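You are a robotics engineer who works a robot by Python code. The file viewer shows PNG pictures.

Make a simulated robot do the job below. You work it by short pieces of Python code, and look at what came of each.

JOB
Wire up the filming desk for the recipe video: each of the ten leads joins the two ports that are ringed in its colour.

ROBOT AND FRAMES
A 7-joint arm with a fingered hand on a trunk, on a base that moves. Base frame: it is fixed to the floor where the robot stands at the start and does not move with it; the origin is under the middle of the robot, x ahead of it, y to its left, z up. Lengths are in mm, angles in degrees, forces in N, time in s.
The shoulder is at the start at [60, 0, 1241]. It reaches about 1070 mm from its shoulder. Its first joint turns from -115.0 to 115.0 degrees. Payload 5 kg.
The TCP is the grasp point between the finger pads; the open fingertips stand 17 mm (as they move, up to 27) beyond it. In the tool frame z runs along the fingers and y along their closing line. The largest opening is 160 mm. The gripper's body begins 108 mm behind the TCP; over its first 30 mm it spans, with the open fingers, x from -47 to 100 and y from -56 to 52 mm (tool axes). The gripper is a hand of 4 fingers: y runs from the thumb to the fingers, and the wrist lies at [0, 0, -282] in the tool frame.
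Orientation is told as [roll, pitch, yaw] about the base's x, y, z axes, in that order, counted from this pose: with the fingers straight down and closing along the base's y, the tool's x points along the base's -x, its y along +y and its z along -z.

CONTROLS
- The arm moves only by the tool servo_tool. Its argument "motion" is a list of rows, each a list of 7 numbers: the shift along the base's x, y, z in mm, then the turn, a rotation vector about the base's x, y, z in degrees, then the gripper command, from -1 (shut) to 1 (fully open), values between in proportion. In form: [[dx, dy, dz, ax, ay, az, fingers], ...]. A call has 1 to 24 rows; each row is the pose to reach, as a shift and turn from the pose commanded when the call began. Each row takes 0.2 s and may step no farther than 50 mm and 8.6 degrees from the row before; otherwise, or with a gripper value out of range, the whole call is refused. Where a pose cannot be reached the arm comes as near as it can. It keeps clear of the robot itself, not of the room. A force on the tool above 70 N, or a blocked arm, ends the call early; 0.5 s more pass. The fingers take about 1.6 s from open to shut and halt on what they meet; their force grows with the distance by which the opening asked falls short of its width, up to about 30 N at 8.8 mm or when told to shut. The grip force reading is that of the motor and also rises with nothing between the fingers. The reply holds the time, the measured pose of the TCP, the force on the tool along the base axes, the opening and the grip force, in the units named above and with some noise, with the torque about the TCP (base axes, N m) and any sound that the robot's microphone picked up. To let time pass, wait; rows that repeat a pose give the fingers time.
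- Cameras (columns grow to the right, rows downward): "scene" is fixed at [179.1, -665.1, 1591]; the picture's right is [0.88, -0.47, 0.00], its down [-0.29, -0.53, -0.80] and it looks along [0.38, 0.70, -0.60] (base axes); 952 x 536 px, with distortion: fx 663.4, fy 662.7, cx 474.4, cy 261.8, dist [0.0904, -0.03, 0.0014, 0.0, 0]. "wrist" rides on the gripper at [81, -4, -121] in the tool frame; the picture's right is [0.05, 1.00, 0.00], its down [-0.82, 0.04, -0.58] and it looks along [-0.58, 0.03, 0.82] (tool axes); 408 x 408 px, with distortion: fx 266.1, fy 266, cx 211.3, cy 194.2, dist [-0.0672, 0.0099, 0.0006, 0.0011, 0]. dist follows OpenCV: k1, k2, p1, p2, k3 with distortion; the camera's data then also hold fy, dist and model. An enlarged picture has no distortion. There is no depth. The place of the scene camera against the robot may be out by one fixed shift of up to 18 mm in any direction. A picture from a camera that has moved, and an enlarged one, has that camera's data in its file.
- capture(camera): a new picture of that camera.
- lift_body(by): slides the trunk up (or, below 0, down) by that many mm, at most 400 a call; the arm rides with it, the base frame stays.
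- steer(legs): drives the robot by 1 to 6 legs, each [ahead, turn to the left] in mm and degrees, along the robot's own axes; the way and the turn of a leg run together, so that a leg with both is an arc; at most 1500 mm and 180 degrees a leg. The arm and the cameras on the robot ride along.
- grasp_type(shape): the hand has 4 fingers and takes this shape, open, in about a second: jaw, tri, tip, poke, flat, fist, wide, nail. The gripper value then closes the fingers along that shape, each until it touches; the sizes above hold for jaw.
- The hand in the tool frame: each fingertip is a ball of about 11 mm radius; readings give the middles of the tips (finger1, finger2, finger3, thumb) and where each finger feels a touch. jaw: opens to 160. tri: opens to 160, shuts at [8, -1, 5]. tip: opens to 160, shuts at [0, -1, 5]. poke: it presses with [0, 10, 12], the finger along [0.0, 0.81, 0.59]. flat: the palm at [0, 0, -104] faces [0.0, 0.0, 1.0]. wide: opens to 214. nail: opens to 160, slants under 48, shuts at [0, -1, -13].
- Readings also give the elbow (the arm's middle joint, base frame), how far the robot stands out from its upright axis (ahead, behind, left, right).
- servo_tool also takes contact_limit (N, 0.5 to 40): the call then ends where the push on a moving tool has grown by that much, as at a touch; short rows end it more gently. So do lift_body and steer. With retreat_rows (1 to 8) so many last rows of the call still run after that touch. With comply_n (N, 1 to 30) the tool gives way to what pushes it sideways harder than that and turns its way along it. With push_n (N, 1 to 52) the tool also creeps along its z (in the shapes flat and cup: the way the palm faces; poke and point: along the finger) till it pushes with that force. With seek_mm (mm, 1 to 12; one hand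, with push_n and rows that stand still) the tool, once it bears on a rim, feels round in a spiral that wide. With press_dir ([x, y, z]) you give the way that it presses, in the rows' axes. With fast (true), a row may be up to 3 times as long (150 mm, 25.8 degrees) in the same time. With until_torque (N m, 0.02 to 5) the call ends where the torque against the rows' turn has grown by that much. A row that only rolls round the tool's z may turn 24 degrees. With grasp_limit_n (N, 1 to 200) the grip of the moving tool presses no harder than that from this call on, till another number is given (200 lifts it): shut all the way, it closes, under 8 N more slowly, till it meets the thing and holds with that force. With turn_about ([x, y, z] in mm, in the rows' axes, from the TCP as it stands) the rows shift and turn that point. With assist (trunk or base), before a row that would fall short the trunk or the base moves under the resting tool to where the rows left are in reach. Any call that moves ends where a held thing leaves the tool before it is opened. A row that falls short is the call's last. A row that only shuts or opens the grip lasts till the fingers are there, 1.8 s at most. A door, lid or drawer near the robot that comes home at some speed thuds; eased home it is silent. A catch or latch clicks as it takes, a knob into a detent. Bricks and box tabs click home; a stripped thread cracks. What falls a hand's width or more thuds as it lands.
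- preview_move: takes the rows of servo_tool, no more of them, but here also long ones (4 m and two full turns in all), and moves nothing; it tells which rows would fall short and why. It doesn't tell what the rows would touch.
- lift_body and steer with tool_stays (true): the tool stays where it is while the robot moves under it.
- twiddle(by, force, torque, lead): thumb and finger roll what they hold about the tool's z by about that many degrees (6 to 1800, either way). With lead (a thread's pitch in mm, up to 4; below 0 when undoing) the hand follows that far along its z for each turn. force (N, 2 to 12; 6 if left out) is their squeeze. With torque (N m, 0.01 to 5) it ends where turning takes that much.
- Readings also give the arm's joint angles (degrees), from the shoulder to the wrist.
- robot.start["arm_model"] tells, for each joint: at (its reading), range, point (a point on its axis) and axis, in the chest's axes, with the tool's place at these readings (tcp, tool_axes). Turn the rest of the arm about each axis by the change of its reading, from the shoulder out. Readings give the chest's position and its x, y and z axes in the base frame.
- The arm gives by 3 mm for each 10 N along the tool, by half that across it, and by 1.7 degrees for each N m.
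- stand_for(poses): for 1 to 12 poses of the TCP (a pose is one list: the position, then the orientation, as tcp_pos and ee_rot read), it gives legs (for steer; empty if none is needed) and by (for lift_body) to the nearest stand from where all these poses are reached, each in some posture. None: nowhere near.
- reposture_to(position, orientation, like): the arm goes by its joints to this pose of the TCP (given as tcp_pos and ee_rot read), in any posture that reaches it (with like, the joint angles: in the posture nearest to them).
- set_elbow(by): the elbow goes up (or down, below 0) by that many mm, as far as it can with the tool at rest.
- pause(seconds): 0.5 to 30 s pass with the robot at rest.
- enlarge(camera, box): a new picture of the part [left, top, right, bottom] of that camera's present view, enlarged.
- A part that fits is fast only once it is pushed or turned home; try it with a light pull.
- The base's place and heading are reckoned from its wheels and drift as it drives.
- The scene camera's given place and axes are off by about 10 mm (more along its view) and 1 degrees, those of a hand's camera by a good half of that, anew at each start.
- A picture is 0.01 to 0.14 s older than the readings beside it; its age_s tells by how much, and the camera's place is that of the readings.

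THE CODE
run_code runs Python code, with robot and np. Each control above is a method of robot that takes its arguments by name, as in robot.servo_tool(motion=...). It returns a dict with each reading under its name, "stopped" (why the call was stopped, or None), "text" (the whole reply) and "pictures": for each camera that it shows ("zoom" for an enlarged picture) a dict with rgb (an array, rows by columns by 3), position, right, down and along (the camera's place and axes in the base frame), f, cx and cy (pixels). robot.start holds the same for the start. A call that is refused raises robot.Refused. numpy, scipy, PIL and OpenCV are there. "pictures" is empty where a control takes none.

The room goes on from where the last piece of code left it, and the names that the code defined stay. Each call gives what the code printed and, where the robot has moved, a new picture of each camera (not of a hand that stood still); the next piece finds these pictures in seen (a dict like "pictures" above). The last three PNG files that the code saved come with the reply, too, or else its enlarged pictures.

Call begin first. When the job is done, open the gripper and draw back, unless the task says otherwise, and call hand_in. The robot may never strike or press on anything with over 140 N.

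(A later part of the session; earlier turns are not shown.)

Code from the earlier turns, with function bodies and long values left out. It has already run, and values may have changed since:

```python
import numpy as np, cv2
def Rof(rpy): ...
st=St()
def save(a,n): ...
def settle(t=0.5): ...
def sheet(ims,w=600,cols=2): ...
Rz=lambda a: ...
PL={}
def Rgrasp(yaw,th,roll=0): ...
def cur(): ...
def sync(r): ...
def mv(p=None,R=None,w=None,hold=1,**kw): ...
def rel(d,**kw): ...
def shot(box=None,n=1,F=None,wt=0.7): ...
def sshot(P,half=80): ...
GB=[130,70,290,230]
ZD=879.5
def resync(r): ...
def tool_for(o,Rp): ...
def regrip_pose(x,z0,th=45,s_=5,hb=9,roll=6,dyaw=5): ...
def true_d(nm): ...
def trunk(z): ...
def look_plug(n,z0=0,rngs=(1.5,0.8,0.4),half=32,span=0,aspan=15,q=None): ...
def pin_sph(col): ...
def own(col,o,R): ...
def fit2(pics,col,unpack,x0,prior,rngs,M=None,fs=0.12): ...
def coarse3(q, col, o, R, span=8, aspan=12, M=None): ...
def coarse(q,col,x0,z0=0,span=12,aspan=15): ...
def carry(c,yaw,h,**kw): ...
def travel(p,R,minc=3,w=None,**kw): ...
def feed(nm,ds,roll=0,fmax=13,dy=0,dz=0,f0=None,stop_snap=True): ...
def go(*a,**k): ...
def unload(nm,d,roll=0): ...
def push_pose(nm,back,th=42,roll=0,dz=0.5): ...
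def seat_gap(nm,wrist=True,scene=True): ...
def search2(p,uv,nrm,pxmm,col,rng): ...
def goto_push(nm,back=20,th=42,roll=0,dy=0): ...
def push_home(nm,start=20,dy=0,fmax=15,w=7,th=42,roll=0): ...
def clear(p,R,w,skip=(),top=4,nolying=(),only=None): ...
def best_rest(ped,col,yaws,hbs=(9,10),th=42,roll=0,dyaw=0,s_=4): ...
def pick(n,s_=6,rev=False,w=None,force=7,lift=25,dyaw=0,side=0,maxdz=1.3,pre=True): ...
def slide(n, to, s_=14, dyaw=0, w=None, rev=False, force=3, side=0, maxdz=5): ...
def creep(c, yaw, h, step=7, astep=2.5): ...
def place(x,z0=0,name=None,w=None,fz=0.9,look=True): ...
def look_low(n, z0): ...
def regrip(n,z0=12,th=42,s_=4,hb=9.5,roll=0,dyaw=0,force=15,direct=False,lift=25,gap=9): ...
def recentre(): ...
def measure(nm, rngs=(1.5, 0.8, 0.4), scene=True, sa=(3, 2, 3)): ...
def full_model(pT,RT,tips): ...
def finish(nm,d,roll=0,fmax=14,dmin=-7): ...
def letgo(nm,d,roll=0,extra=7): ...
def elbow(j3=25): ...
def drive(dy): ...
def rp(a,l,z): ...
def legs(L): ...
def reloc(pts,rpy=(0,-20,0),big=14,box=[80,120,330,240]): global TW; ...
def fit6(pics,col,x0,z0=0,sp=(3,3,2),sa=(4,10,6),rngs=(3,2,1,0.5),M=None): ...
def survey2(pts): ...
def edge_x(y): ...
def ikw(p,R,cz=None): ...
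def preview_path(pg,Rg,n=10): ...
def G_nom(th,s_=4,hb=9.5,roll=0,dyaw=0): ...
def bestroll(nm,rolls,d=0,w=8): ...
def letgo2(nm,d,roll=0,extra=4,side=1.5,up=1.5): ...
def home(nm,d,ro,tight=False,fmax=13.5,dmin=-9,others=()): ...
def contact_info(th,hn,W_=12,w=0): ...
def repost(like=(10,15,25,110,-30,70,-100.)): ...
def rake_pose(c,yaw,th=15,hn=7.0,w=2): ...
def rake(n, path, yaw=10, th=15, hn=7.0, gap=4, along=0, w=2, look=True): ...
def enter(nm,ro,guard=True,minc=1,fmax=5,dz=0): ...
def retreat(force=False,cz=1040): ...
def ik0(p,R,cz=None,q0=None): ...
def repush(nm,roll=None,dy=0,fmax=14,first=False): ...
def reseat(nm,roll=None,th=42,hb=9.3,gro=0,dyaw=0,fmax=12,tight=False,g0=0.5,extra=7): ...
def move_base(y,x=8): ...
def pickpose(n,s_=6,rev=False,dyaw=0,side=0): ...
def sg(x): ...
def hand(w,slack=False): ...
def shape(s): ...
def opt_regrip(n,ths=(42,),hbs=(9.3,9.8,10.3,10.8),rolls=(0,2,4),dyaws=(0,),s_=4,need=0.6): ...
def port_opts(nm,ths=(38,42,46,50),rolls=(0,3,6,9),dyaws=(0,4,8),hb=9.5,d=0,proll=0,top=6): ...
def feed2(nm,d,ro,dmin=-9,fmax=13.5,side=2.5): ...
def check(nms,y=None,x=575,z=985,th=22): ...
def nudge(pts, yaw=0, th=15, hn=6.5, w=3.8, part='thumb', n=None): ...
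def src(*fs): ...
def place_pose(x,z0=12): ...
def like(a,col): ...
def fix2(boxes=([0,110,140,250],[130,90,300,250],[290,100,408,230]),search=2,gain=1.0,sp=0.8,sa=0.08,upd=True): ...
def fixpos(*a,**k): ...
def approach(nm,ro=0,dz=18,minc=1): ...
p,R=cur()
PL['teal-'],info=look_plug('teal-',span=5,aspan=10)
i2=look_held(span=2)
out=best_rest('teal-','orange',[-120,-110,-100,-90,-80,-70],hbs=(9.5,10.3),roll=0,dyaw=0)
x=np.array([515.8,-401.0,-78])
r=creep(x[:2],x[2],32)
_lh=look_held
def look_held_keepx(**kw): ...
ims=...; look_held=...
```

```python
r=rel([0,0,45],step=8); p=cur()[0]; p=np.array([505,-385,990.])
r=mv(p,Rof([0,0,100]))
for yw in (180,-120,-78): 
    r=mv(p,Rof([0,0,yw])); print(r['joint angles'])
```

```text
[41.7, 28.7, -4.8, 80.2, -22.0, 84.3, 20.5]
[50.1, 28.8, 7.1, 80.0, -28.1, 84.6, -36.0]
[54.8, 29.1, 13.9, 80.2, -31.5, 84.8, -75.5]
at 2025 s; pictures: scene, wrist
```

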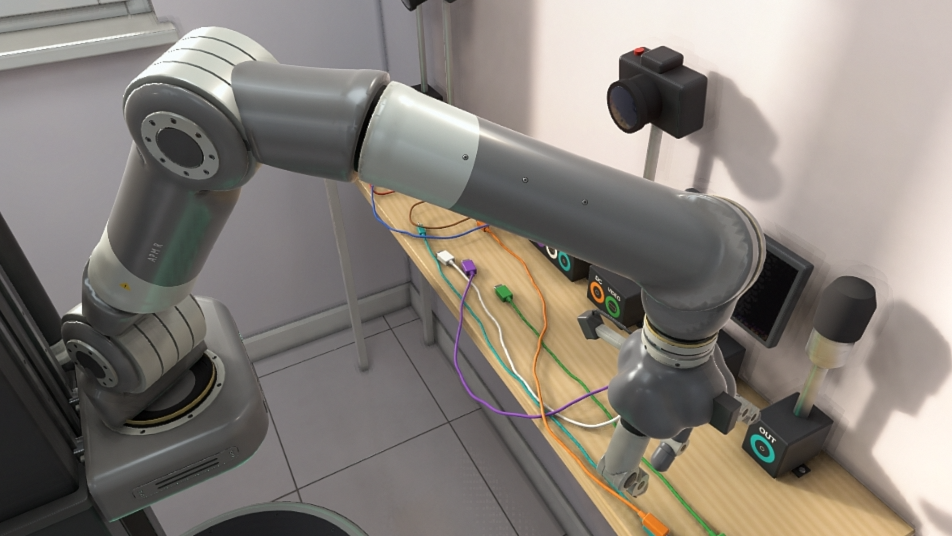

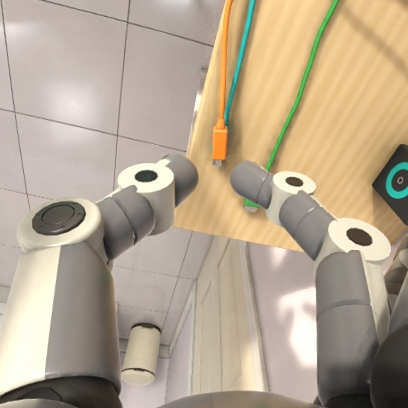

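```python
PL['orange-'],info=look_plug('orange-',12,span=4,aspan=10)
r=travel([505,-375,975],Rgrasp(-78,25,3),guard=False); trunk(950); print(st.last['joint angles'])
kw=opt_regrip('orange-',rolls=(2,4,6),hbs=(9.3,9.8,10.3))
st.col='orange'; out=port_opts('B_orange',ths=(42,),rolls=(2,4,6),dyaws=(0,),hb=kw['hb'],proll=10,top=3)
print(ik0(*regrip_pose(PL['orange-'],12,**kw),950))
save(info['im'],'a.png')
```

```text
look orange- [ 514.71 -400.39  -77.29] d [0.06 1.32 0.04] 114 115 0.9384242296218872
[50.5, 10.3, 13.8, 99.8, -36.1, 58.0, -51.8]
{'th': 42, 's_': 4, 'hb': 9.3, 'roll': 4, 'dyaw': 0} (2.7, 'idleRs', 'desk')
(42, 6, 0, [(5.7, 'idleFs', 'keys'), (7.6, 'idleFs', 'S')])
(42, 4, 0, [(3.9, 'idleFs', 'keys'), (4.6, 'idleFs', 'S')])
(42, 2, 0, [(1.5, 'idleFs', 'S'), (1.6, 'idleFs', 'keys')])
([46, 11, 13, 116, -70, 36, -3], np.float64(0.0))
at 2029 s; pictures: scene, wrist, a.png
```

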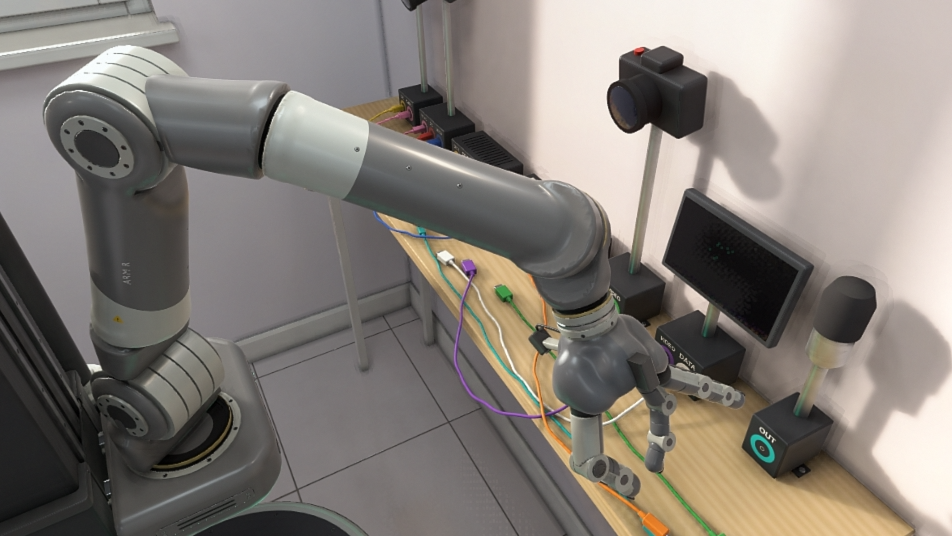

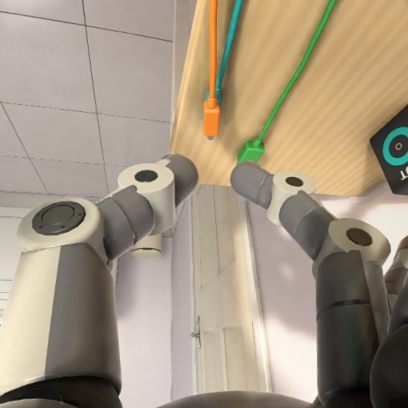

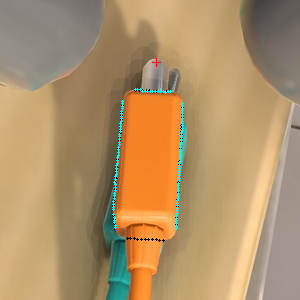

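```python
ims=regrip('orange-',12,th=42,s_=4,hb=9.4,roll=4,dyaw=0,force=14,direct=False)
save(sheet(ims+[shot(GB)['rgb']],400,3),'a.png'); print(st.last['joint angles'],st.last['grip_width'],st.last['finger_force'])
```

```text
[(2.8, 'idleRs', 'desk'), (7.8, 'finger', 'teal-'), (8.9, 'thumb', 'teal-')]
look orange- [ 514.93 -401.93  -76.83] d [ 0.22 -1.54  0.46] 92 95 0.9620620012283325
low orange- [ 0.14 -0.16 -0.46 -0.31  0.19  0.05] 73 73
at plug [0.24, -0.05, 0.19] None [40.8, 11.6, 7.5, 116.3, -69.1, 34.6, -4.0]
low orange- [-0.02  0.33 -0.12 -0.04 -0.01 -0.17] 73 73
shut w 7.3 gf 13.6 F [0.07, -0.15, -0.2] tips [0.4, 12.4, 6.7] [-0.4, -16.4, 3.9] [30.3, 94.6, 4.1] touch [None, [0.1, 6.2, 4.9], None, [0.3, -5.9, 5.1]] 
held d [0.13 0.32 0.36] [ 1.17 -0.39 -1.64] 23 23 sd [0.3 0.4 1.7 0.6 1. ]
[41.6, 9.8, 8.3, 114.7, -64.7, 36.8, -10.2] 7.2 13.8
at 2038 s; pictures: scene, wrist, a.png
```

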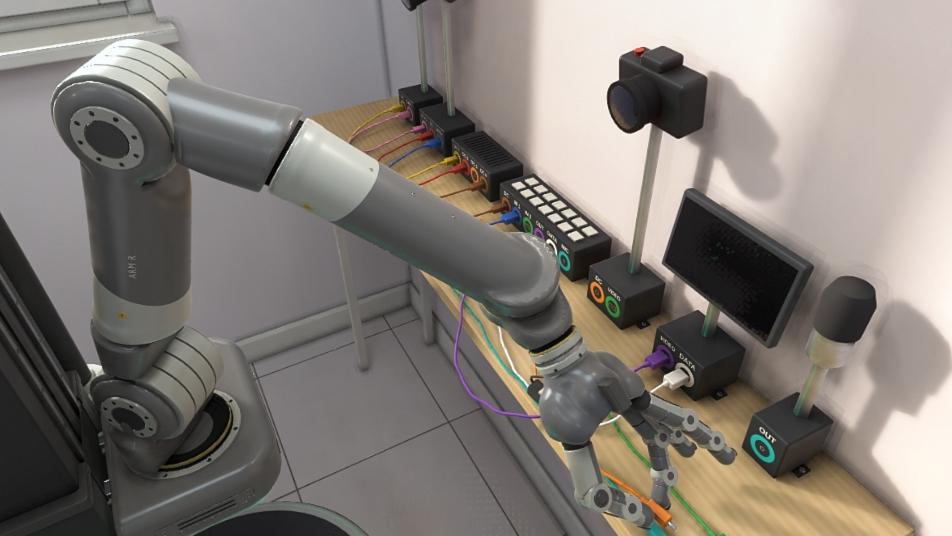

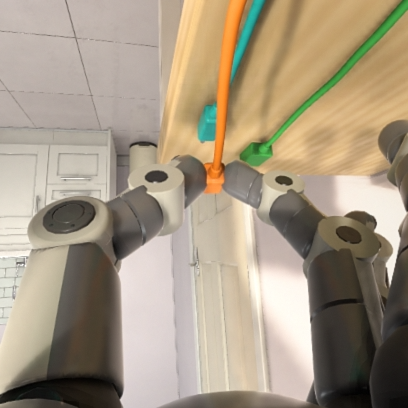

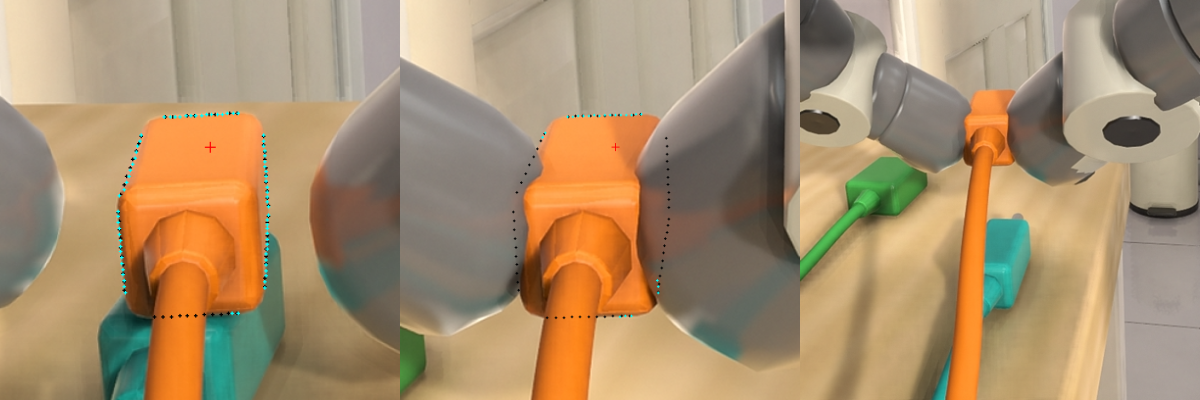

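```python
r=carry([535,-440],-80,75,guard=False,step=12); r=carry([555,-515],-84,110,guard=False,step=10); print(r['joint angles'],r['grip_width'],r['wrist_force'])
r=carry([550,-490],-70,190,guard=False,step=10); print(r['joint angles'],r['grip_width'],r['wrist_force'])
save(sheet([sshot(np.array([620,120,ZD]),140)['rgb']],800,1),'a.png')
```

```text
[45.6, 21.7, 7.6, 87.6, -54.9, 50.6, -33.4] 7.2 [0.5, -0.1, 0.9]
[54.0, 13.2, 13.8, 87.7, -39.7, 49.4, -59.2] 7.2 [-0.9, -0.1, -0.4]
at 2044 s; pictures: scene, wrist, a.png
```

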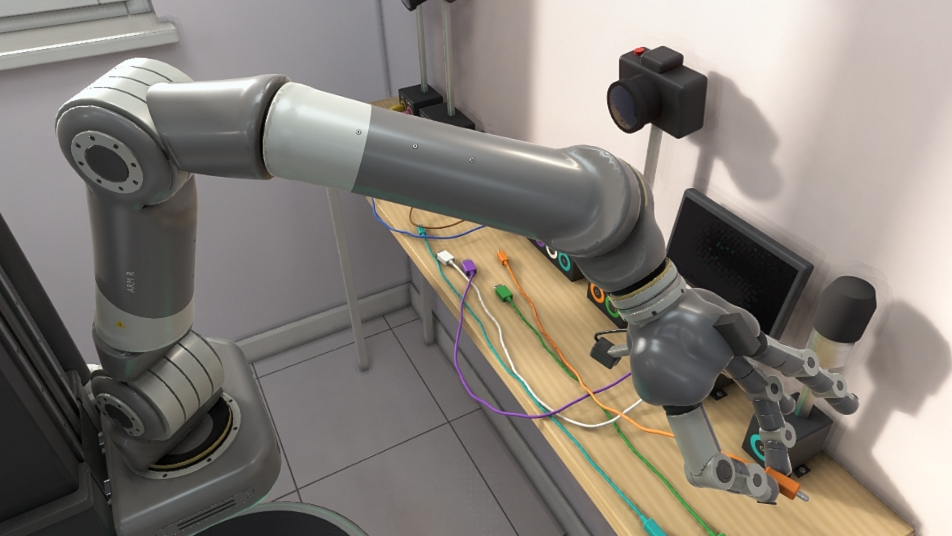

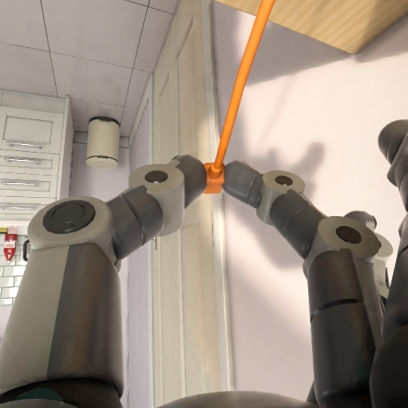

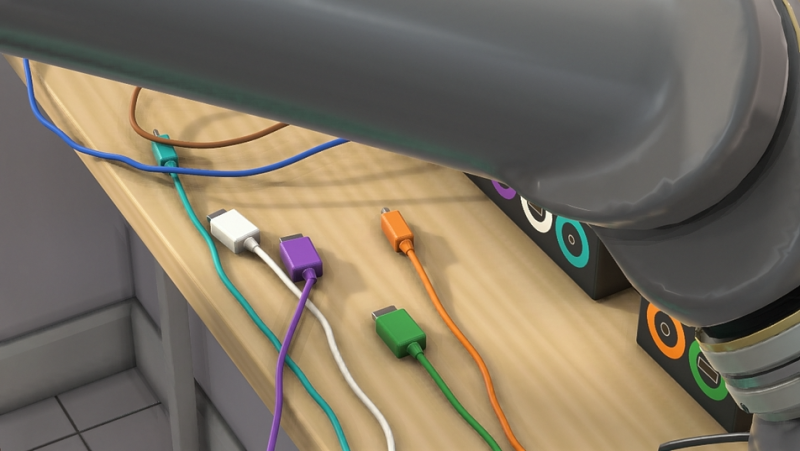

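```python
r=carry([555,-410],-45,270,guard=False,step=14); r=carry([565,-310],-15,300,guard=False,step=14); print(r['joint angles'],r['grip_width'])
ims=[robot.capture(camera='scene')['pictures']['scene']['rgb']]
r=carry([570,-220],0,310,guard=False,step=14); print(r['joint angles'],r['grip_width'])
save(ims[0],'a.png')
```

```text
[66.2, 0.3, 18.5, 86.8, 8.3, 71.8, -147.9] 7.2
[63.4, -2.5, 18.7, 88.3, 11.0, 81.6, -161.9] 7.2
at 2050 s; pictures: scene, wrist, a.png
```

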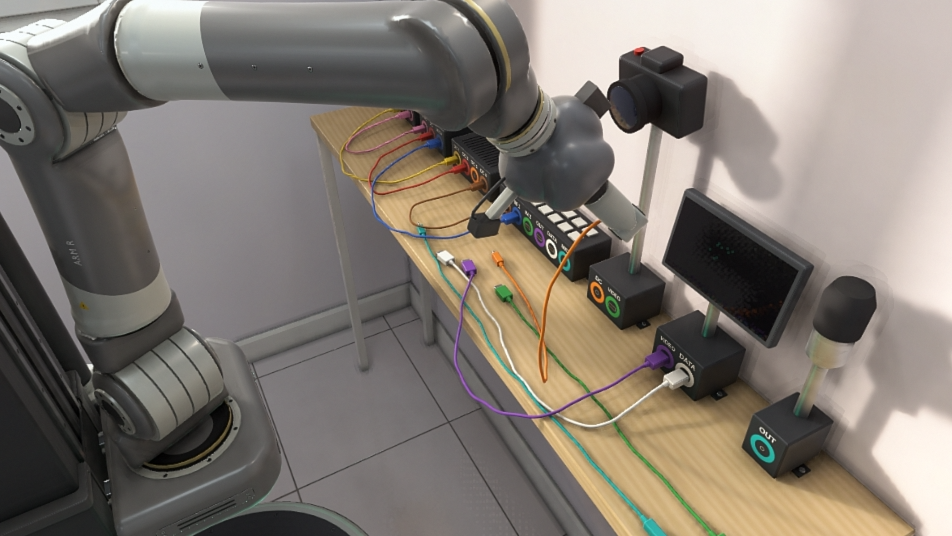

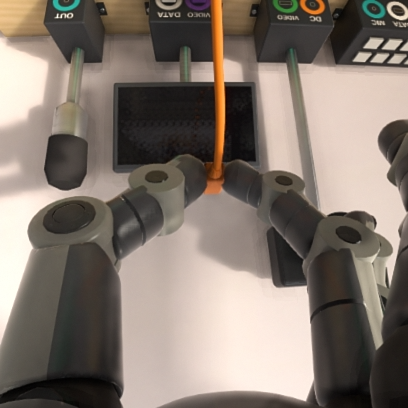

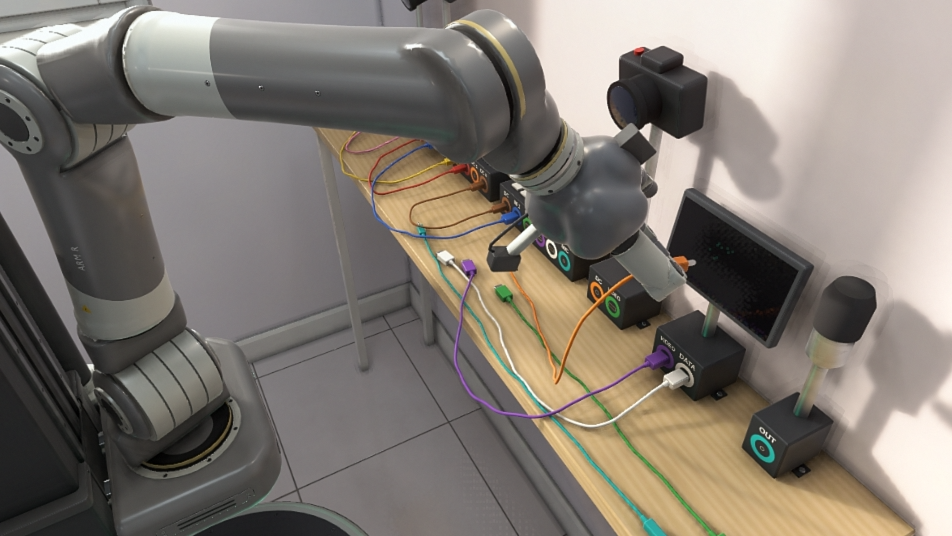

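```python
r=carry([570,-130],-5,270,guard=False,step=14); print(r['joint angles'])
r=carry([580,-70],-5,190,guard=False,step=12); print(r['joint angles'])
ims=[robot.capture(camera='scene')['pictures']['scene']['rgb']]
r=carry([595,-62],0,120,guard=False,step=10); print(r['joint angles'],r['grip_width'])
save(ims[0],'a.png')
```

```text
[66.3, -15.0, 27.9, 104.1, 18.3, 69.3, -150.8]
[54.5, -17.1, 26.5, 117.6, 23.9, 52.5, -143.3]
[49.6, -10.6, 25.0, 123.1, 32.5, 42.3, -151.8] 7.2
at 2057 s; pictures: scene, wrist, a.png
```

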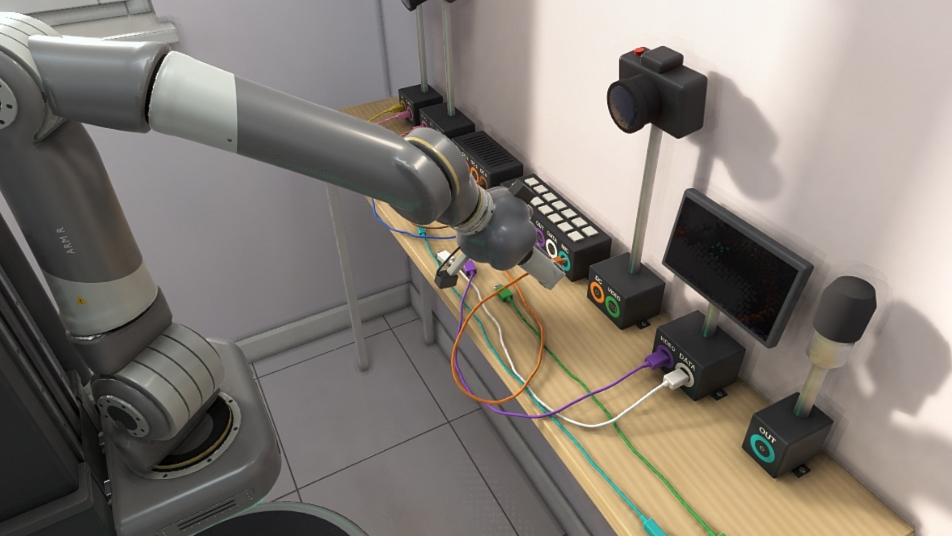

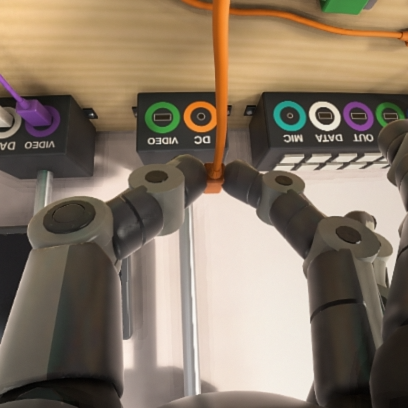

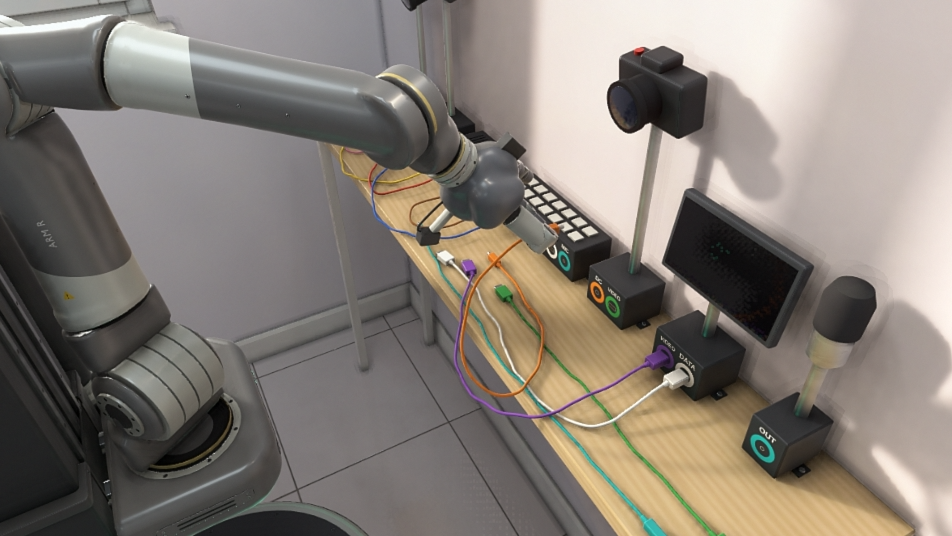

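```python
way=[([540,-70],-30,260),([490,-20],-55,400),([440,0],-60,440),([390,0],-65,330),([400,-50],-60,200)]
for c,yw,h in way:
    Rp=Rz(yw); print(c,ik0(*tool_for(np.array([c[0],c[1],ZD+h])+Rp@[14,0,0],Rp),950))
ims=[]
for c,yw,h in way[:3]:
    r=carry(c,yw,h,guard=False,step=16); print(r['joint angles'],r['grip_width']); ims.append(robot.capture(camera='scene')['pictures']['scene']['rgb'])
save(sheet(ims[:2],700,2),'a.png')
```

```text
[540, -70] ([6, -14, 0, 106, -30, 59, -74], np.float64(7.66))
[490, -20] ([2, -14, 13, 85, -64, 103, -58], np.float64(0.04))
[440, 0] ([-7, -14, 11, 79, -79, 122, -62], np.float64(0.04))
[390, 0] ([-30, -14, 0, 94, -85, 123, -42], np.float64(8.72))
[400, -50] ([-19, -14, 0, 117, -68, 87, -21], np.float64(16.21))
err [ 30.81  -0.73 -80.3 ] 17.17
t 2058.2 tcp [557.2, -69.4, 1066.4] rot [7.1, -41.3, -16.1] F [-0.1, 0.7, -0.8] M [0.02, -0.01, -0.02] w 7.2 gf 14.3 stop None
clock: 2058.2
tcp_pos: [557.2, -69.4, 1066.4]
ee_rot: [7.1, -41.3, -16.1]
wrist_force: [-0.1, 0.7, -0.8]
moment: [0.02, -0.01, -0.02]
grip_w
Traceback (most recent call last):
  File "code246", line 6, in <module>
    r=carry(c,yw,h,guard=False,step=16); print(r['joint angles'],r['grip_width']); ims.append(robot.capture(camera='scene')['pictures']['scene']['rgb'])
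  File "code51", line 3, in carry
    Rp=Rz(yaw); return travel(*tool_for(np.array([c[0],c[1],ZD+h])+Rp@[14,0,0],Rp),**kw)
                       ~~~~~~^^^^^^^^^^^^^^^^^^^^^^^^^^^^^^^^^^^^^^^^^^^^^^^^^^^^^^^^^^^
  File "code52", line 10, in travel
    return _travel(p,R,**kw)
  File "code34", line 10, in travel
    if np.linalg.norm(np.array(r['tcp_pos'])-st.p)>8: raise RuntimeError('short '+str(j))
                                                      ^^^^^^^^^^^^^^^^^^^^^^^^^^^^^^^^^^^
RuntimeError: short [34.7, -17.9, 14.6, 120.9, 10.7, 42.9, -118.8]
at 2058 s; pictures: scene, wrist
```

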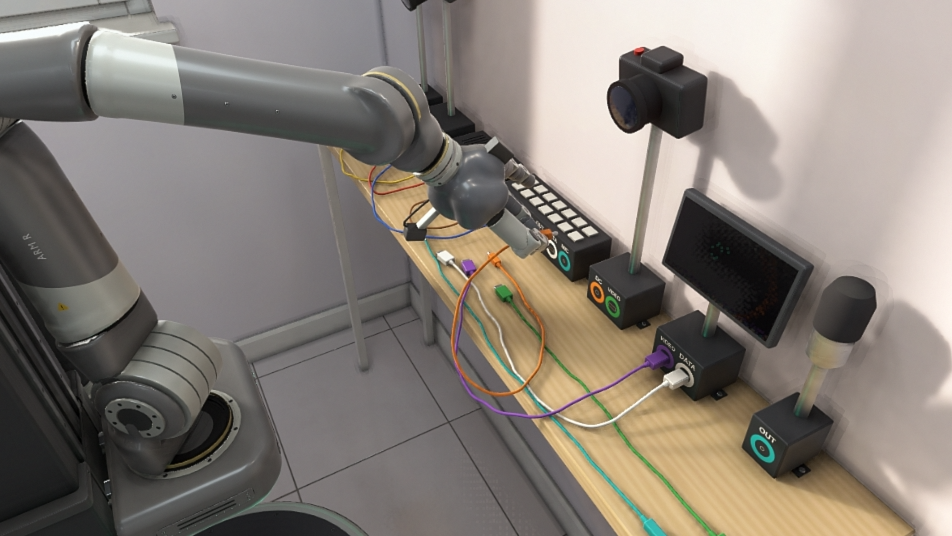

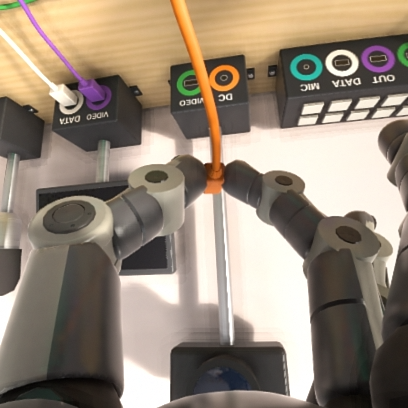

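```python
r=settle(0.5); resync(r); sync(settle(0.5)); print(robot.start['chest position'],r['chest position'],[j['range'] for j in robot.start['arm_model']['joints']] if 'joints' in robot.start['arm_model'] else list(robot.start['arm_model'].keys()))
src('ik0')
def pp(c,yw,h):
    Rp=Rz(yw); return tool_for(np.array([c[0],c[1],ZD+h])+Rp@[14,0,0],Rp)
for cz in (1100,1200):
  for c,yw,h in [([560,-70],-40,330),([540,-40],-60,430),([490,0],-70,430),([450,0],-80,330),([440,-20],-80,230),([470,-60],-60,150)]:
    print(cz,c,yw,h,ik0(*pp(c,yw,h),cz))
```

```text
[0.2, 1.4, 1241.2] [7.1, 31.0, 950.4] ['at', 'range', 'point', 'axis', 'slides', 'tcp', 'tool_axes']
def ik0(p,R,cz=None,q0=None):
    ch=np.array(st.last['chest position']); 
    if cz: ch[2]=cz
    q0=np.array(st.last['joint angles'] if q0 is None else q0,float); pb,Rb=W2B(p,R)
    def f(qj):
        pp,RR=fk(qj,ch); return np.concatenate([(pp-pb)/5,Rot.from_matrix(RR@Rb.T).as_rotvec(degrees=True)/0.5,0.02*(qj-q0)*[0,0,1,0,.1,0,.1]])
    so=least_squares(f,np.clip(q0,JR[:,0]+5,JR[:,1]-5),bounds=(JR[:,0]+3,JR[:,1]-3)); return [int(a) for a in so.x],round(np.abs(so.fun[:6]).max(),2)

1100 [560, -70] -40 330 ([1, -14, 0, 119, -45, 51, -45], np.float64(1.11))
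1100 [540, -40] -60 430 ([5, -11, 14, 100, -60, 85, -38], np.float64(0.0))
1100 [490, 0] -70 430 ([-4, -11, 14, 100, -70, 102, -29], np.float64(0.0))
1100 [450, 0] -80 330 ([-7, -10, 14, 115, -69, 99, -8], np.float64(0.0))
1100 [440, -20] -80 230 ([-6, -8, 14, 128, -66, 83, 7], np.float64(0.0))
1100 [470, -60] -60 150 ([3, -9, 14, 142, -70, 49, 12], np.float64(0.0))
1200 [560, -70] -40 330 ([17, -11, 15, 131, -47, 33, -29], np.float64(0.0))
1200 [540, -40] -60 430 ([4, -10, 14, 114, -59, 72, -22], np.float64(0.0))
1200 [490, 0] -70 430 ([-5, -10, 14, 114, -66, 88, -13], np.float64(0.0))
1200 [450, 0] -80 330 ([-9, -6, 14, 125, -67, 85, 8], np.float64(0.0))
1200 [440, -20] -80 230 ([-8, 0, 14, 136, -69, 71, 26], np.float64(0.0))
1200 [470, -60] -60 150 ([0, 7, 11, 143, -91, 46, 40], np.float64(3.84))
at 2059 s; pictures: scene, wrist
```

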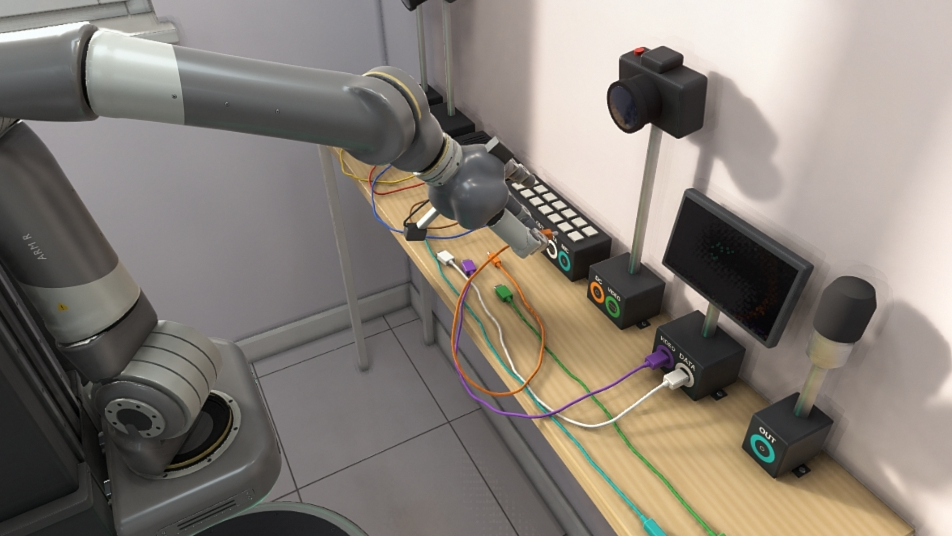

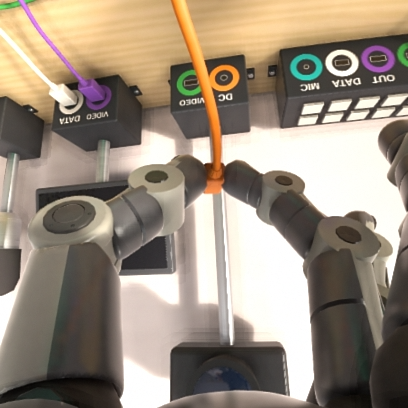

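```python
print(st.last['joint angles'])
r=carry([560,-75],-35,150,guard=False); r=carry([535,-70],-60,165,guard=False); print(r['joint angles'])
p,R=cur(); print(min(clear(p+[0,0,dz],R,8,top=1)[0] for dz in range(0,280,15)))
r=robot.lift_body(by=260.); resync(r); print(r['stopped'],r['chest position'],r['grip_width'])
ims=[robot.capture(camera='scene')['pictures']['scene']['rgb']]
r=carry([485,10],-72,440,guard=False,step=14); print(r['joint angles'])
save(ims[0],'a.png')
```

```text
[34.7, -17.9, 14.6, 120.9, 10.7, 43.0, -118.9]
err [10.24  3.58 29.3 ] 21.7
t 2059.6 tcp [557.2, -69.2, 1066.0] rot [7.0, -41.3, -16.5] F [0.3, 0.4, 0.1] M [0.01, -0.02, 0.02] w 7.2 gf 13.9 stop None
clock: 2059.6
tcp_pos: [557.2, -69.2, 1066.0]
ee_rot: [7.0, -41.3, -16.5]
wrist_force: [0.3, 0.4, 0.1]
moment: [0.01, -0.02, 0.02]
grip_width: 7.2

Traceback (most recent call last):
  File "code248", line 2, in <module>
    r=carry([560,-75],-35,150,guard=False); r=carry([535,-70],-60,165,guard=False); print(r['joint angles'])
  File "code51", line 3, in carry
    Rp=Rz(yaw); return travel(*tool_for(np.array([c[0],c[1],ZD+h])+Rp@[14,0,0],Rp),**kw)
                       ~~~~~~^^^^^^^^^^^^^^^^^^^^^^^^^^^^^^^^^^^^^^^^^^^^^^^^^^^^^^^^^^^
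  File "code52", line 10, in travel
    return _travel(p,R,**kw)
  File "code34", line 10, in travel
    if np.linalg.norm(np.array(r['tcp_pos'])-st.p)>8: raise RuntimeError('short '+str(j))
                                                      ^^^^^^^^^^^^^^^^^^^^^^^^^^^^^^^^^^^
RuntimeError: short [33.1, -17.8, 13.6, 120.9, 9.3, 42.6, -116.9]
at 2060 s; pictures: scene, wrist
```

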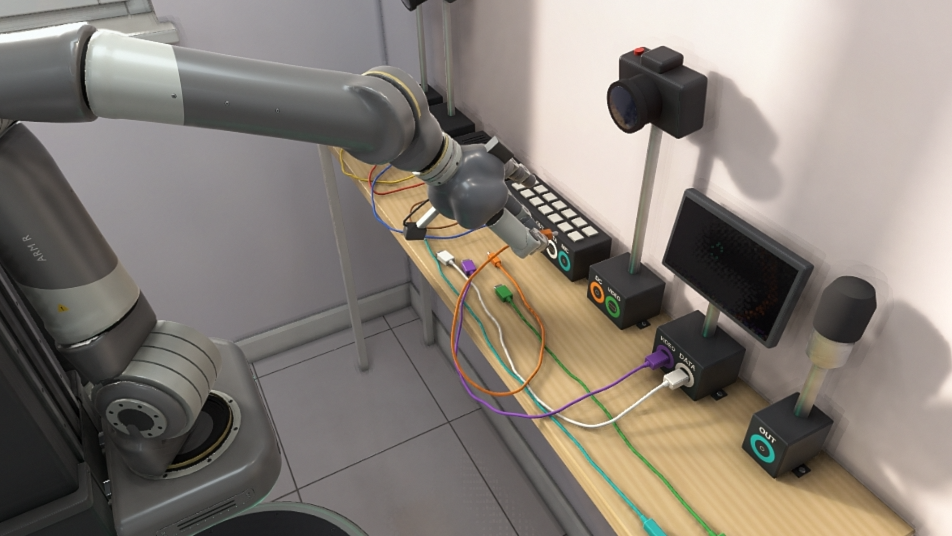

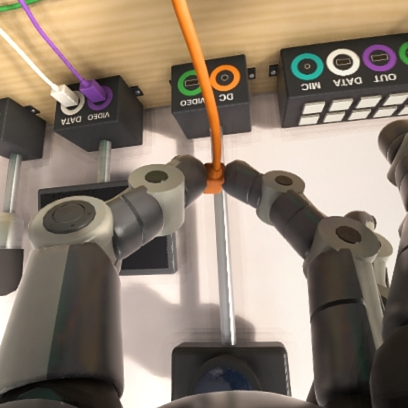

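```python
r=settle(0.5); resync(r); sync(settle(0.5))
r=carry([598,-68],-12,125,guard=False); print(r['joint angles'])
trunk(1040); print(st.last['joint angles'])
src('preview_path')
print(preview_path(*pp([565,-80],-55,125)))
```

```text
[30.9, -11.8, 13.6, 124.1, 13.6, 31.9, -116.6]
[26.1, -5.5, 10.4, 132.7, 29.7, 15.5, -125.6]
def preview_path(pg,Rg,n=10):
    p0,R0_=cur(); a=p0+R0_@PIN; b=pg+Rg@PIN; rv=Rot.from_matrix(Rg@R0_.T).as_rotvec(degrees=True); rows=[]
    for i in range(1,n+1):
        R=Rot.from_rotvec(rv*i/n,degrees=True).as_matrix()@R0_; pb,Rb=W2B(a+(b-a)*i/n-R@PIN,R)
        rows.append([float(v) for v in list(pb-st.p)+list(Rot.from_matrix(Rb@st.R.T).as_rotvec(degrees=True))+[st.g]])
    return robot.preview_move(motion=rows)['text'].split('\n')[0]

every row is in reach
at 2064 s; pictures: scene, wrist
```

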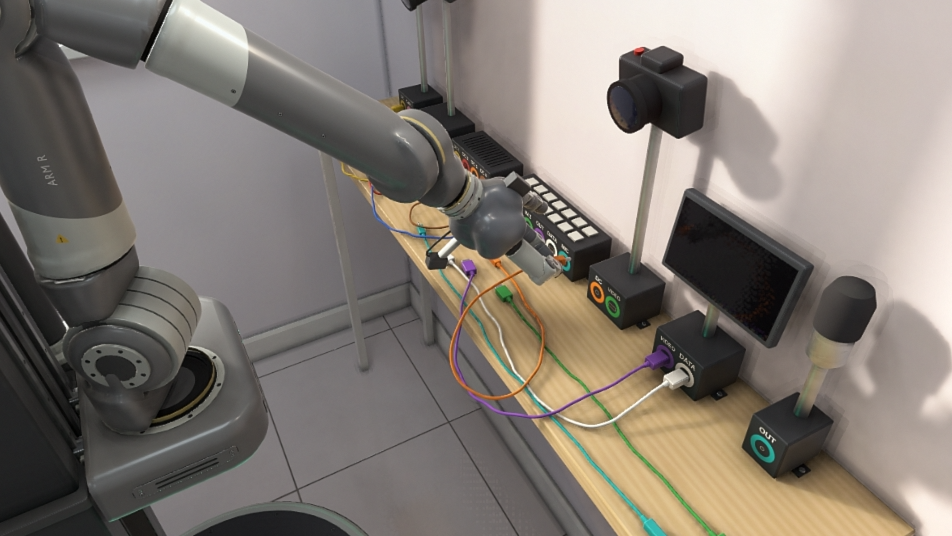

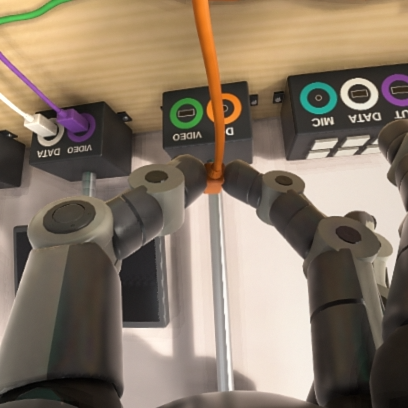

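```python
def pcarry(c,yw,h,**kw):
    t=preview_path(*pp(c,yw,h))
    if 'every row' not in t: print('NOT reachable',c,yw,h,t[:200]); return None
    r=carry(c,yw,h,guard=False,**kw); print(c,yw,h,r['joint angles'],r['grip_width']); return r
r=pcarry([575,-80],-40,150); r=pcarry([540,-75],-66,170)
p,R=cur(); print(min(clear(p+[0,0,dz],R,8,top=1)[0] for dz in range(0,280,15)))
r=robot.lift_body(by=190.); resync(r); print(r['stopped'],r['chest position'],r['grip_width'])
ims=[robot.capture(camera='scene')['pictures']['scene']['rgb']]
r=pcarry([485,10],-74,450,step=14)
save(ims[0],'a.png')
```

```text
[575, -80] -40 150 [63.8, -14.8, 55.1, 130.8, -24.2, 24.5, -45.5] 7.2
[540, -75] -66 170 [70.6, -14.7, 71.3, 124.0, -46.9, 52.1, -12.7] 7.2
(25.0, 'idleF', 'lensB')
None [7.2, 31.3, 1227.4] 7.2
[485, 10] -74 450 [32.4, -13.3, 48.5, 114.4, -57.8, 85.0, -13.5] 7.2
at 2072 s; pictures: scene, wrist, a.png
```

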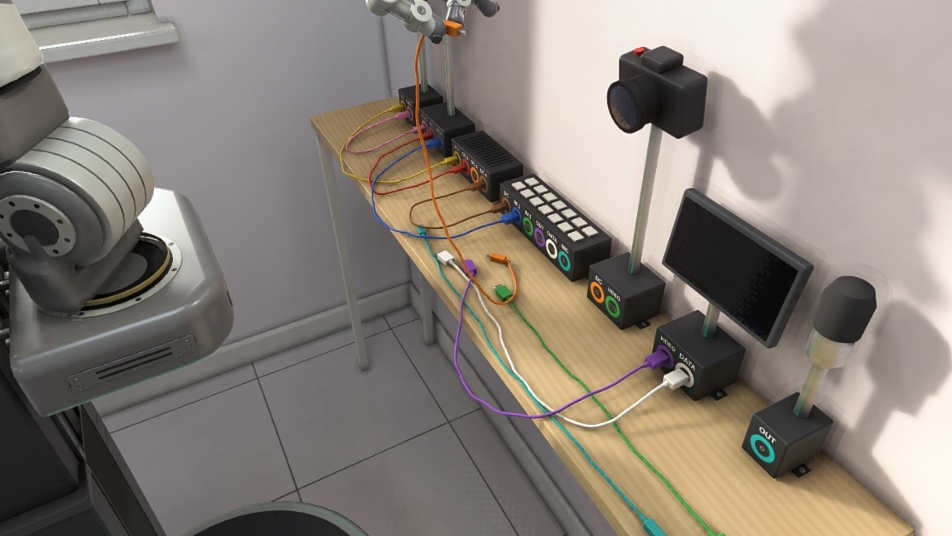

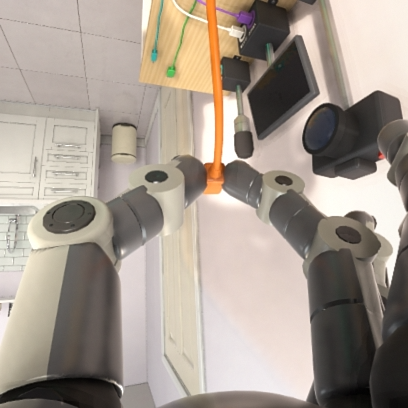

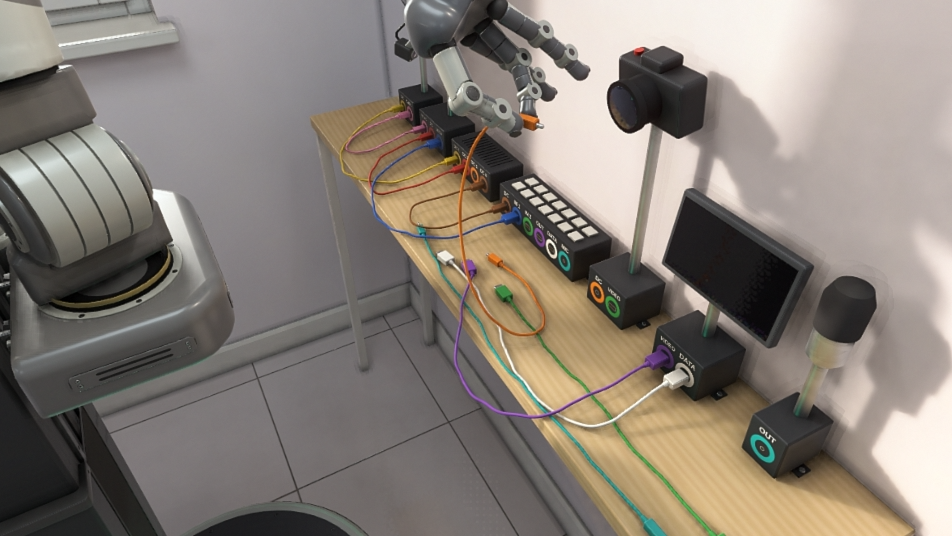

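```python
ims=[]
r=pcarry([430,-50],-80,390,step=12); ims.append(robot.capture(camera='scene')['pictures']['scene']['rgb'])
r=robot.lift_body(by=-90.); resync(r)
r=pcarry([420,-120],-75,270,step=12); ims.append(robot.capture(camera='scene')['pictures']['scene']['rgb'])
save(sheet(ims,700,2),'a.png')
```

```text
[430, -50] -80 390 [25.8, -17.6, 37.0, 128.1, -56.1, 77.1, -5.6] 7.2
NOT reachable [420, -120] -75 270 would fall short: row 10 (row 10: joint 2 at its end (1 is at the shoulder); short by 8.0 mm and 1.0 degrees; another posture of the arm reaches the last pose; with assist the robot looks for a place
at 2077 s; pictures: scene, wrist, a.png
```

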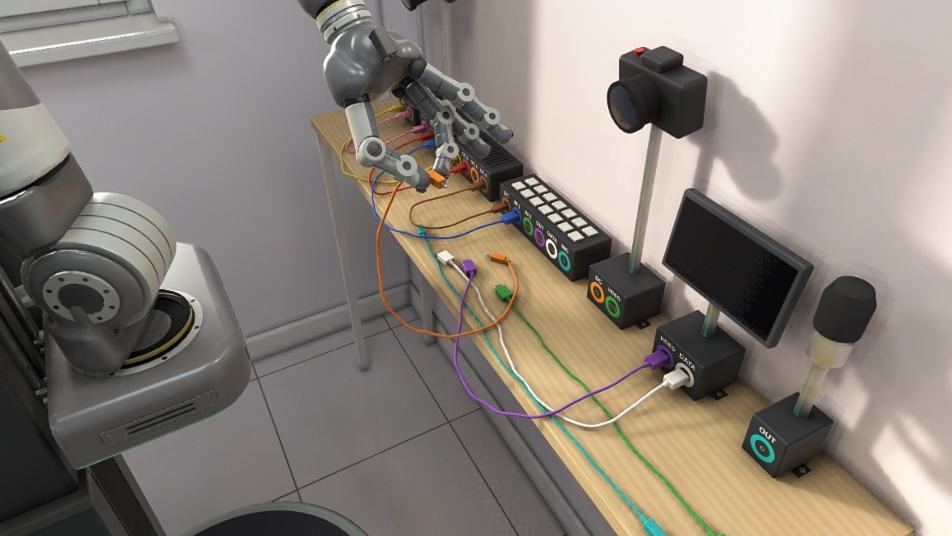

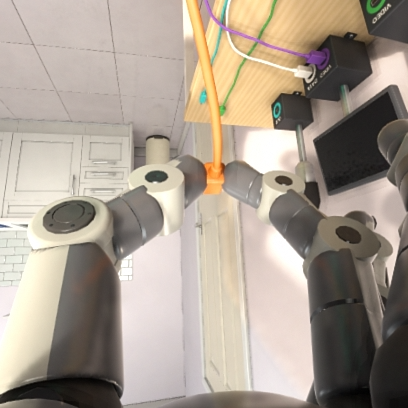

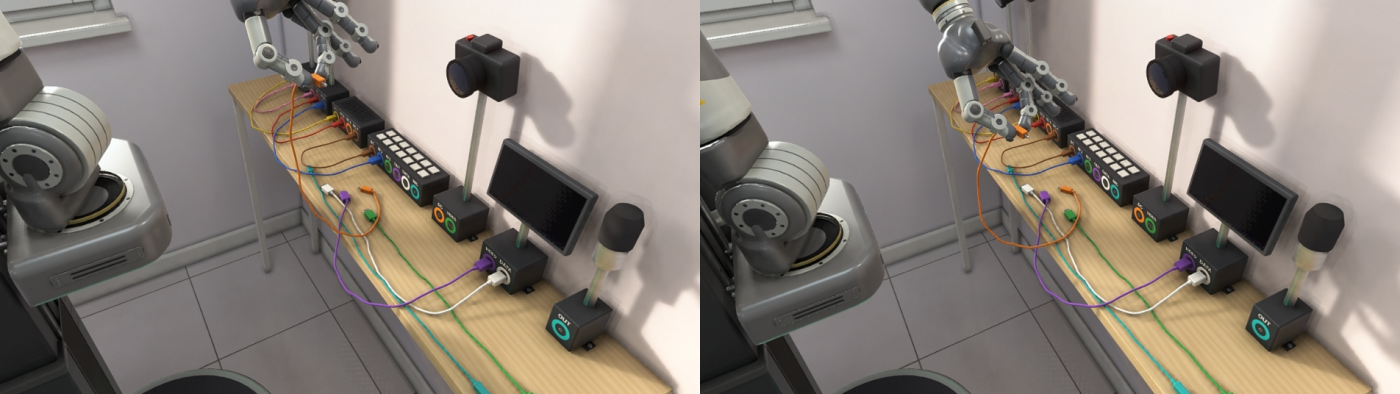

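```python
ims=[]
r=pcarry([490,-150],-62,250,step=12)
r=robot.lift_body(by=-60.); resync(r)
r=pcarry([545,-170],-30,170,step=12); ims.append(robot.capture(camera='scene')['pictures']['scene']['rgb'])
save(sheet(ims,700,2),'a.png'); print(st.last['chest position'])
```

```text
[490, -150] -62 250 [28.0, -13.1, 20.9, 135.6, -57.9, 42.7, -10.3] 7.2
[545, -170] -30 170 [1.9, -9.8, -21.4, 135.6, -17.4, 13.9, -74.0] 7.4
[7.3, 30.8, 1081.2]
at 2083 s; pictures: scene, wrist, a.png
```

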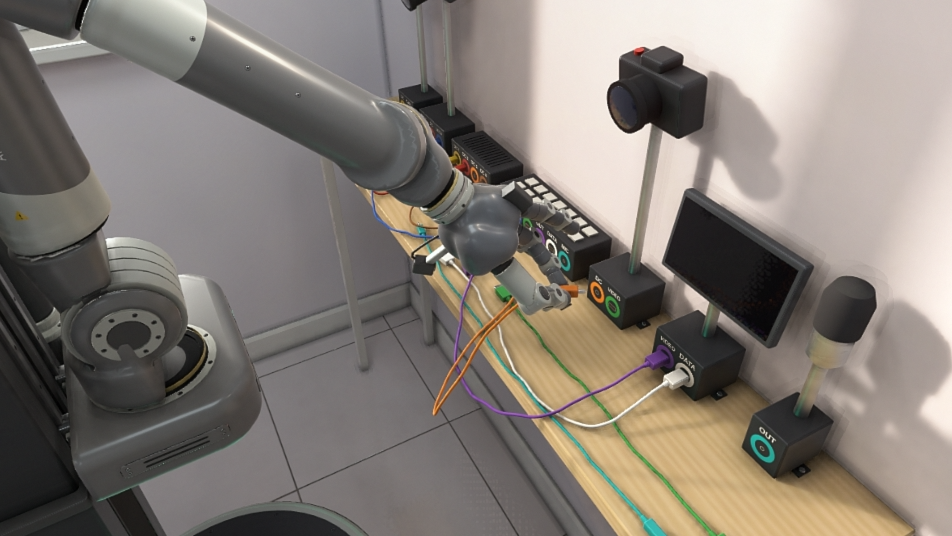

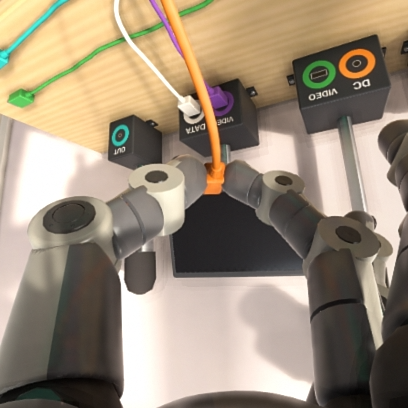

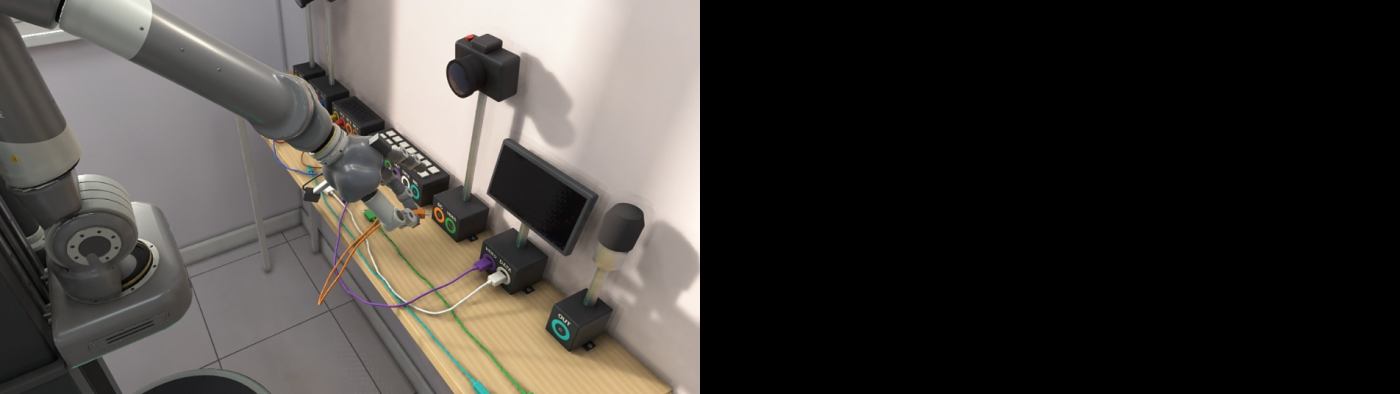

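```python
r=robot.lift_body(by=-55.); resync(r); trunk(950); print(st.last['joint angles'])
r=pcarry([590,-130],0,95,step=10)
r=pcarry([606,-66],0,62,step=8)
sync(settle(0.5)); recentre(); ims=measure('B_orange',rngs=(2,1.2,0.8,0.4)); ims+=measure('B_orange')
ro=bestroll('B_orange',(0,5,10,14,18))
save(sheet(ims,400,4),'a.png')
```

```text
[3.0, -14.4, -19.1, 130.0, -18.9, 25.7, -78.8]
[590, -130] 0 95 [-43.9, -12.8, -68.8, 124.2, 15.9, 30.9, -142.8] 7.4
[606, -66] 0 62 [-47.6, -8.5, -65.2, 128.7, 25.3, 21.9, -140.2] 7.4
recentre -1.4
fix2 [ 0.79 -0.1   0.83] [ 0.14  0.21 -0.05] [('M_purple', 0.72), ('S_purple', 0.67), ('S_white', 1.0), ('S_teal', 0.93)]
scene [-0.07  0.15 -0.05] 1
measure [-1.83  0.95  0.47  0.63 -0.9  -0.62] [(24, 25), (41, 41)] 60 sd [0.1 0.3 0.2 1.6 0.5 1. ]
fix2 [0.02 0.01 0.03] [ 0.07  0.13 -0.03] [('M_purple', 0.71), ('S_purple', 0.67), ('S_white', 1.0), ('S_teal', 0.93)]
scene [-0.07  0.15 -0.06] 1
measure [-0.04  0.11 -0.04 -0.17 -0.09 -0.37] [(25, 25), (41, 41)] 60 sd [0.1 0.3 0.2 1.6 0.5 1. ]
0 [(-5.6, 'idleFs', 'S'), (5.4, 'idleFs', 'keys')]
5 [(-4.2, 'idleFs', 'S'), (4.5, 'idleFs', 'keys')]
10 [(2.2, 'idleFs', 'S'), (4.7, 'idleFs', 'keys')]
14 [(7.3, 'nails', 'B'), (7.8, 'idleFs', 'keys')]
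18 [(7.3, 'nails', 'B'), (10.7, 'nails', 'desk')]
at 2091 s; pictures: scene, wrist, a.png
```

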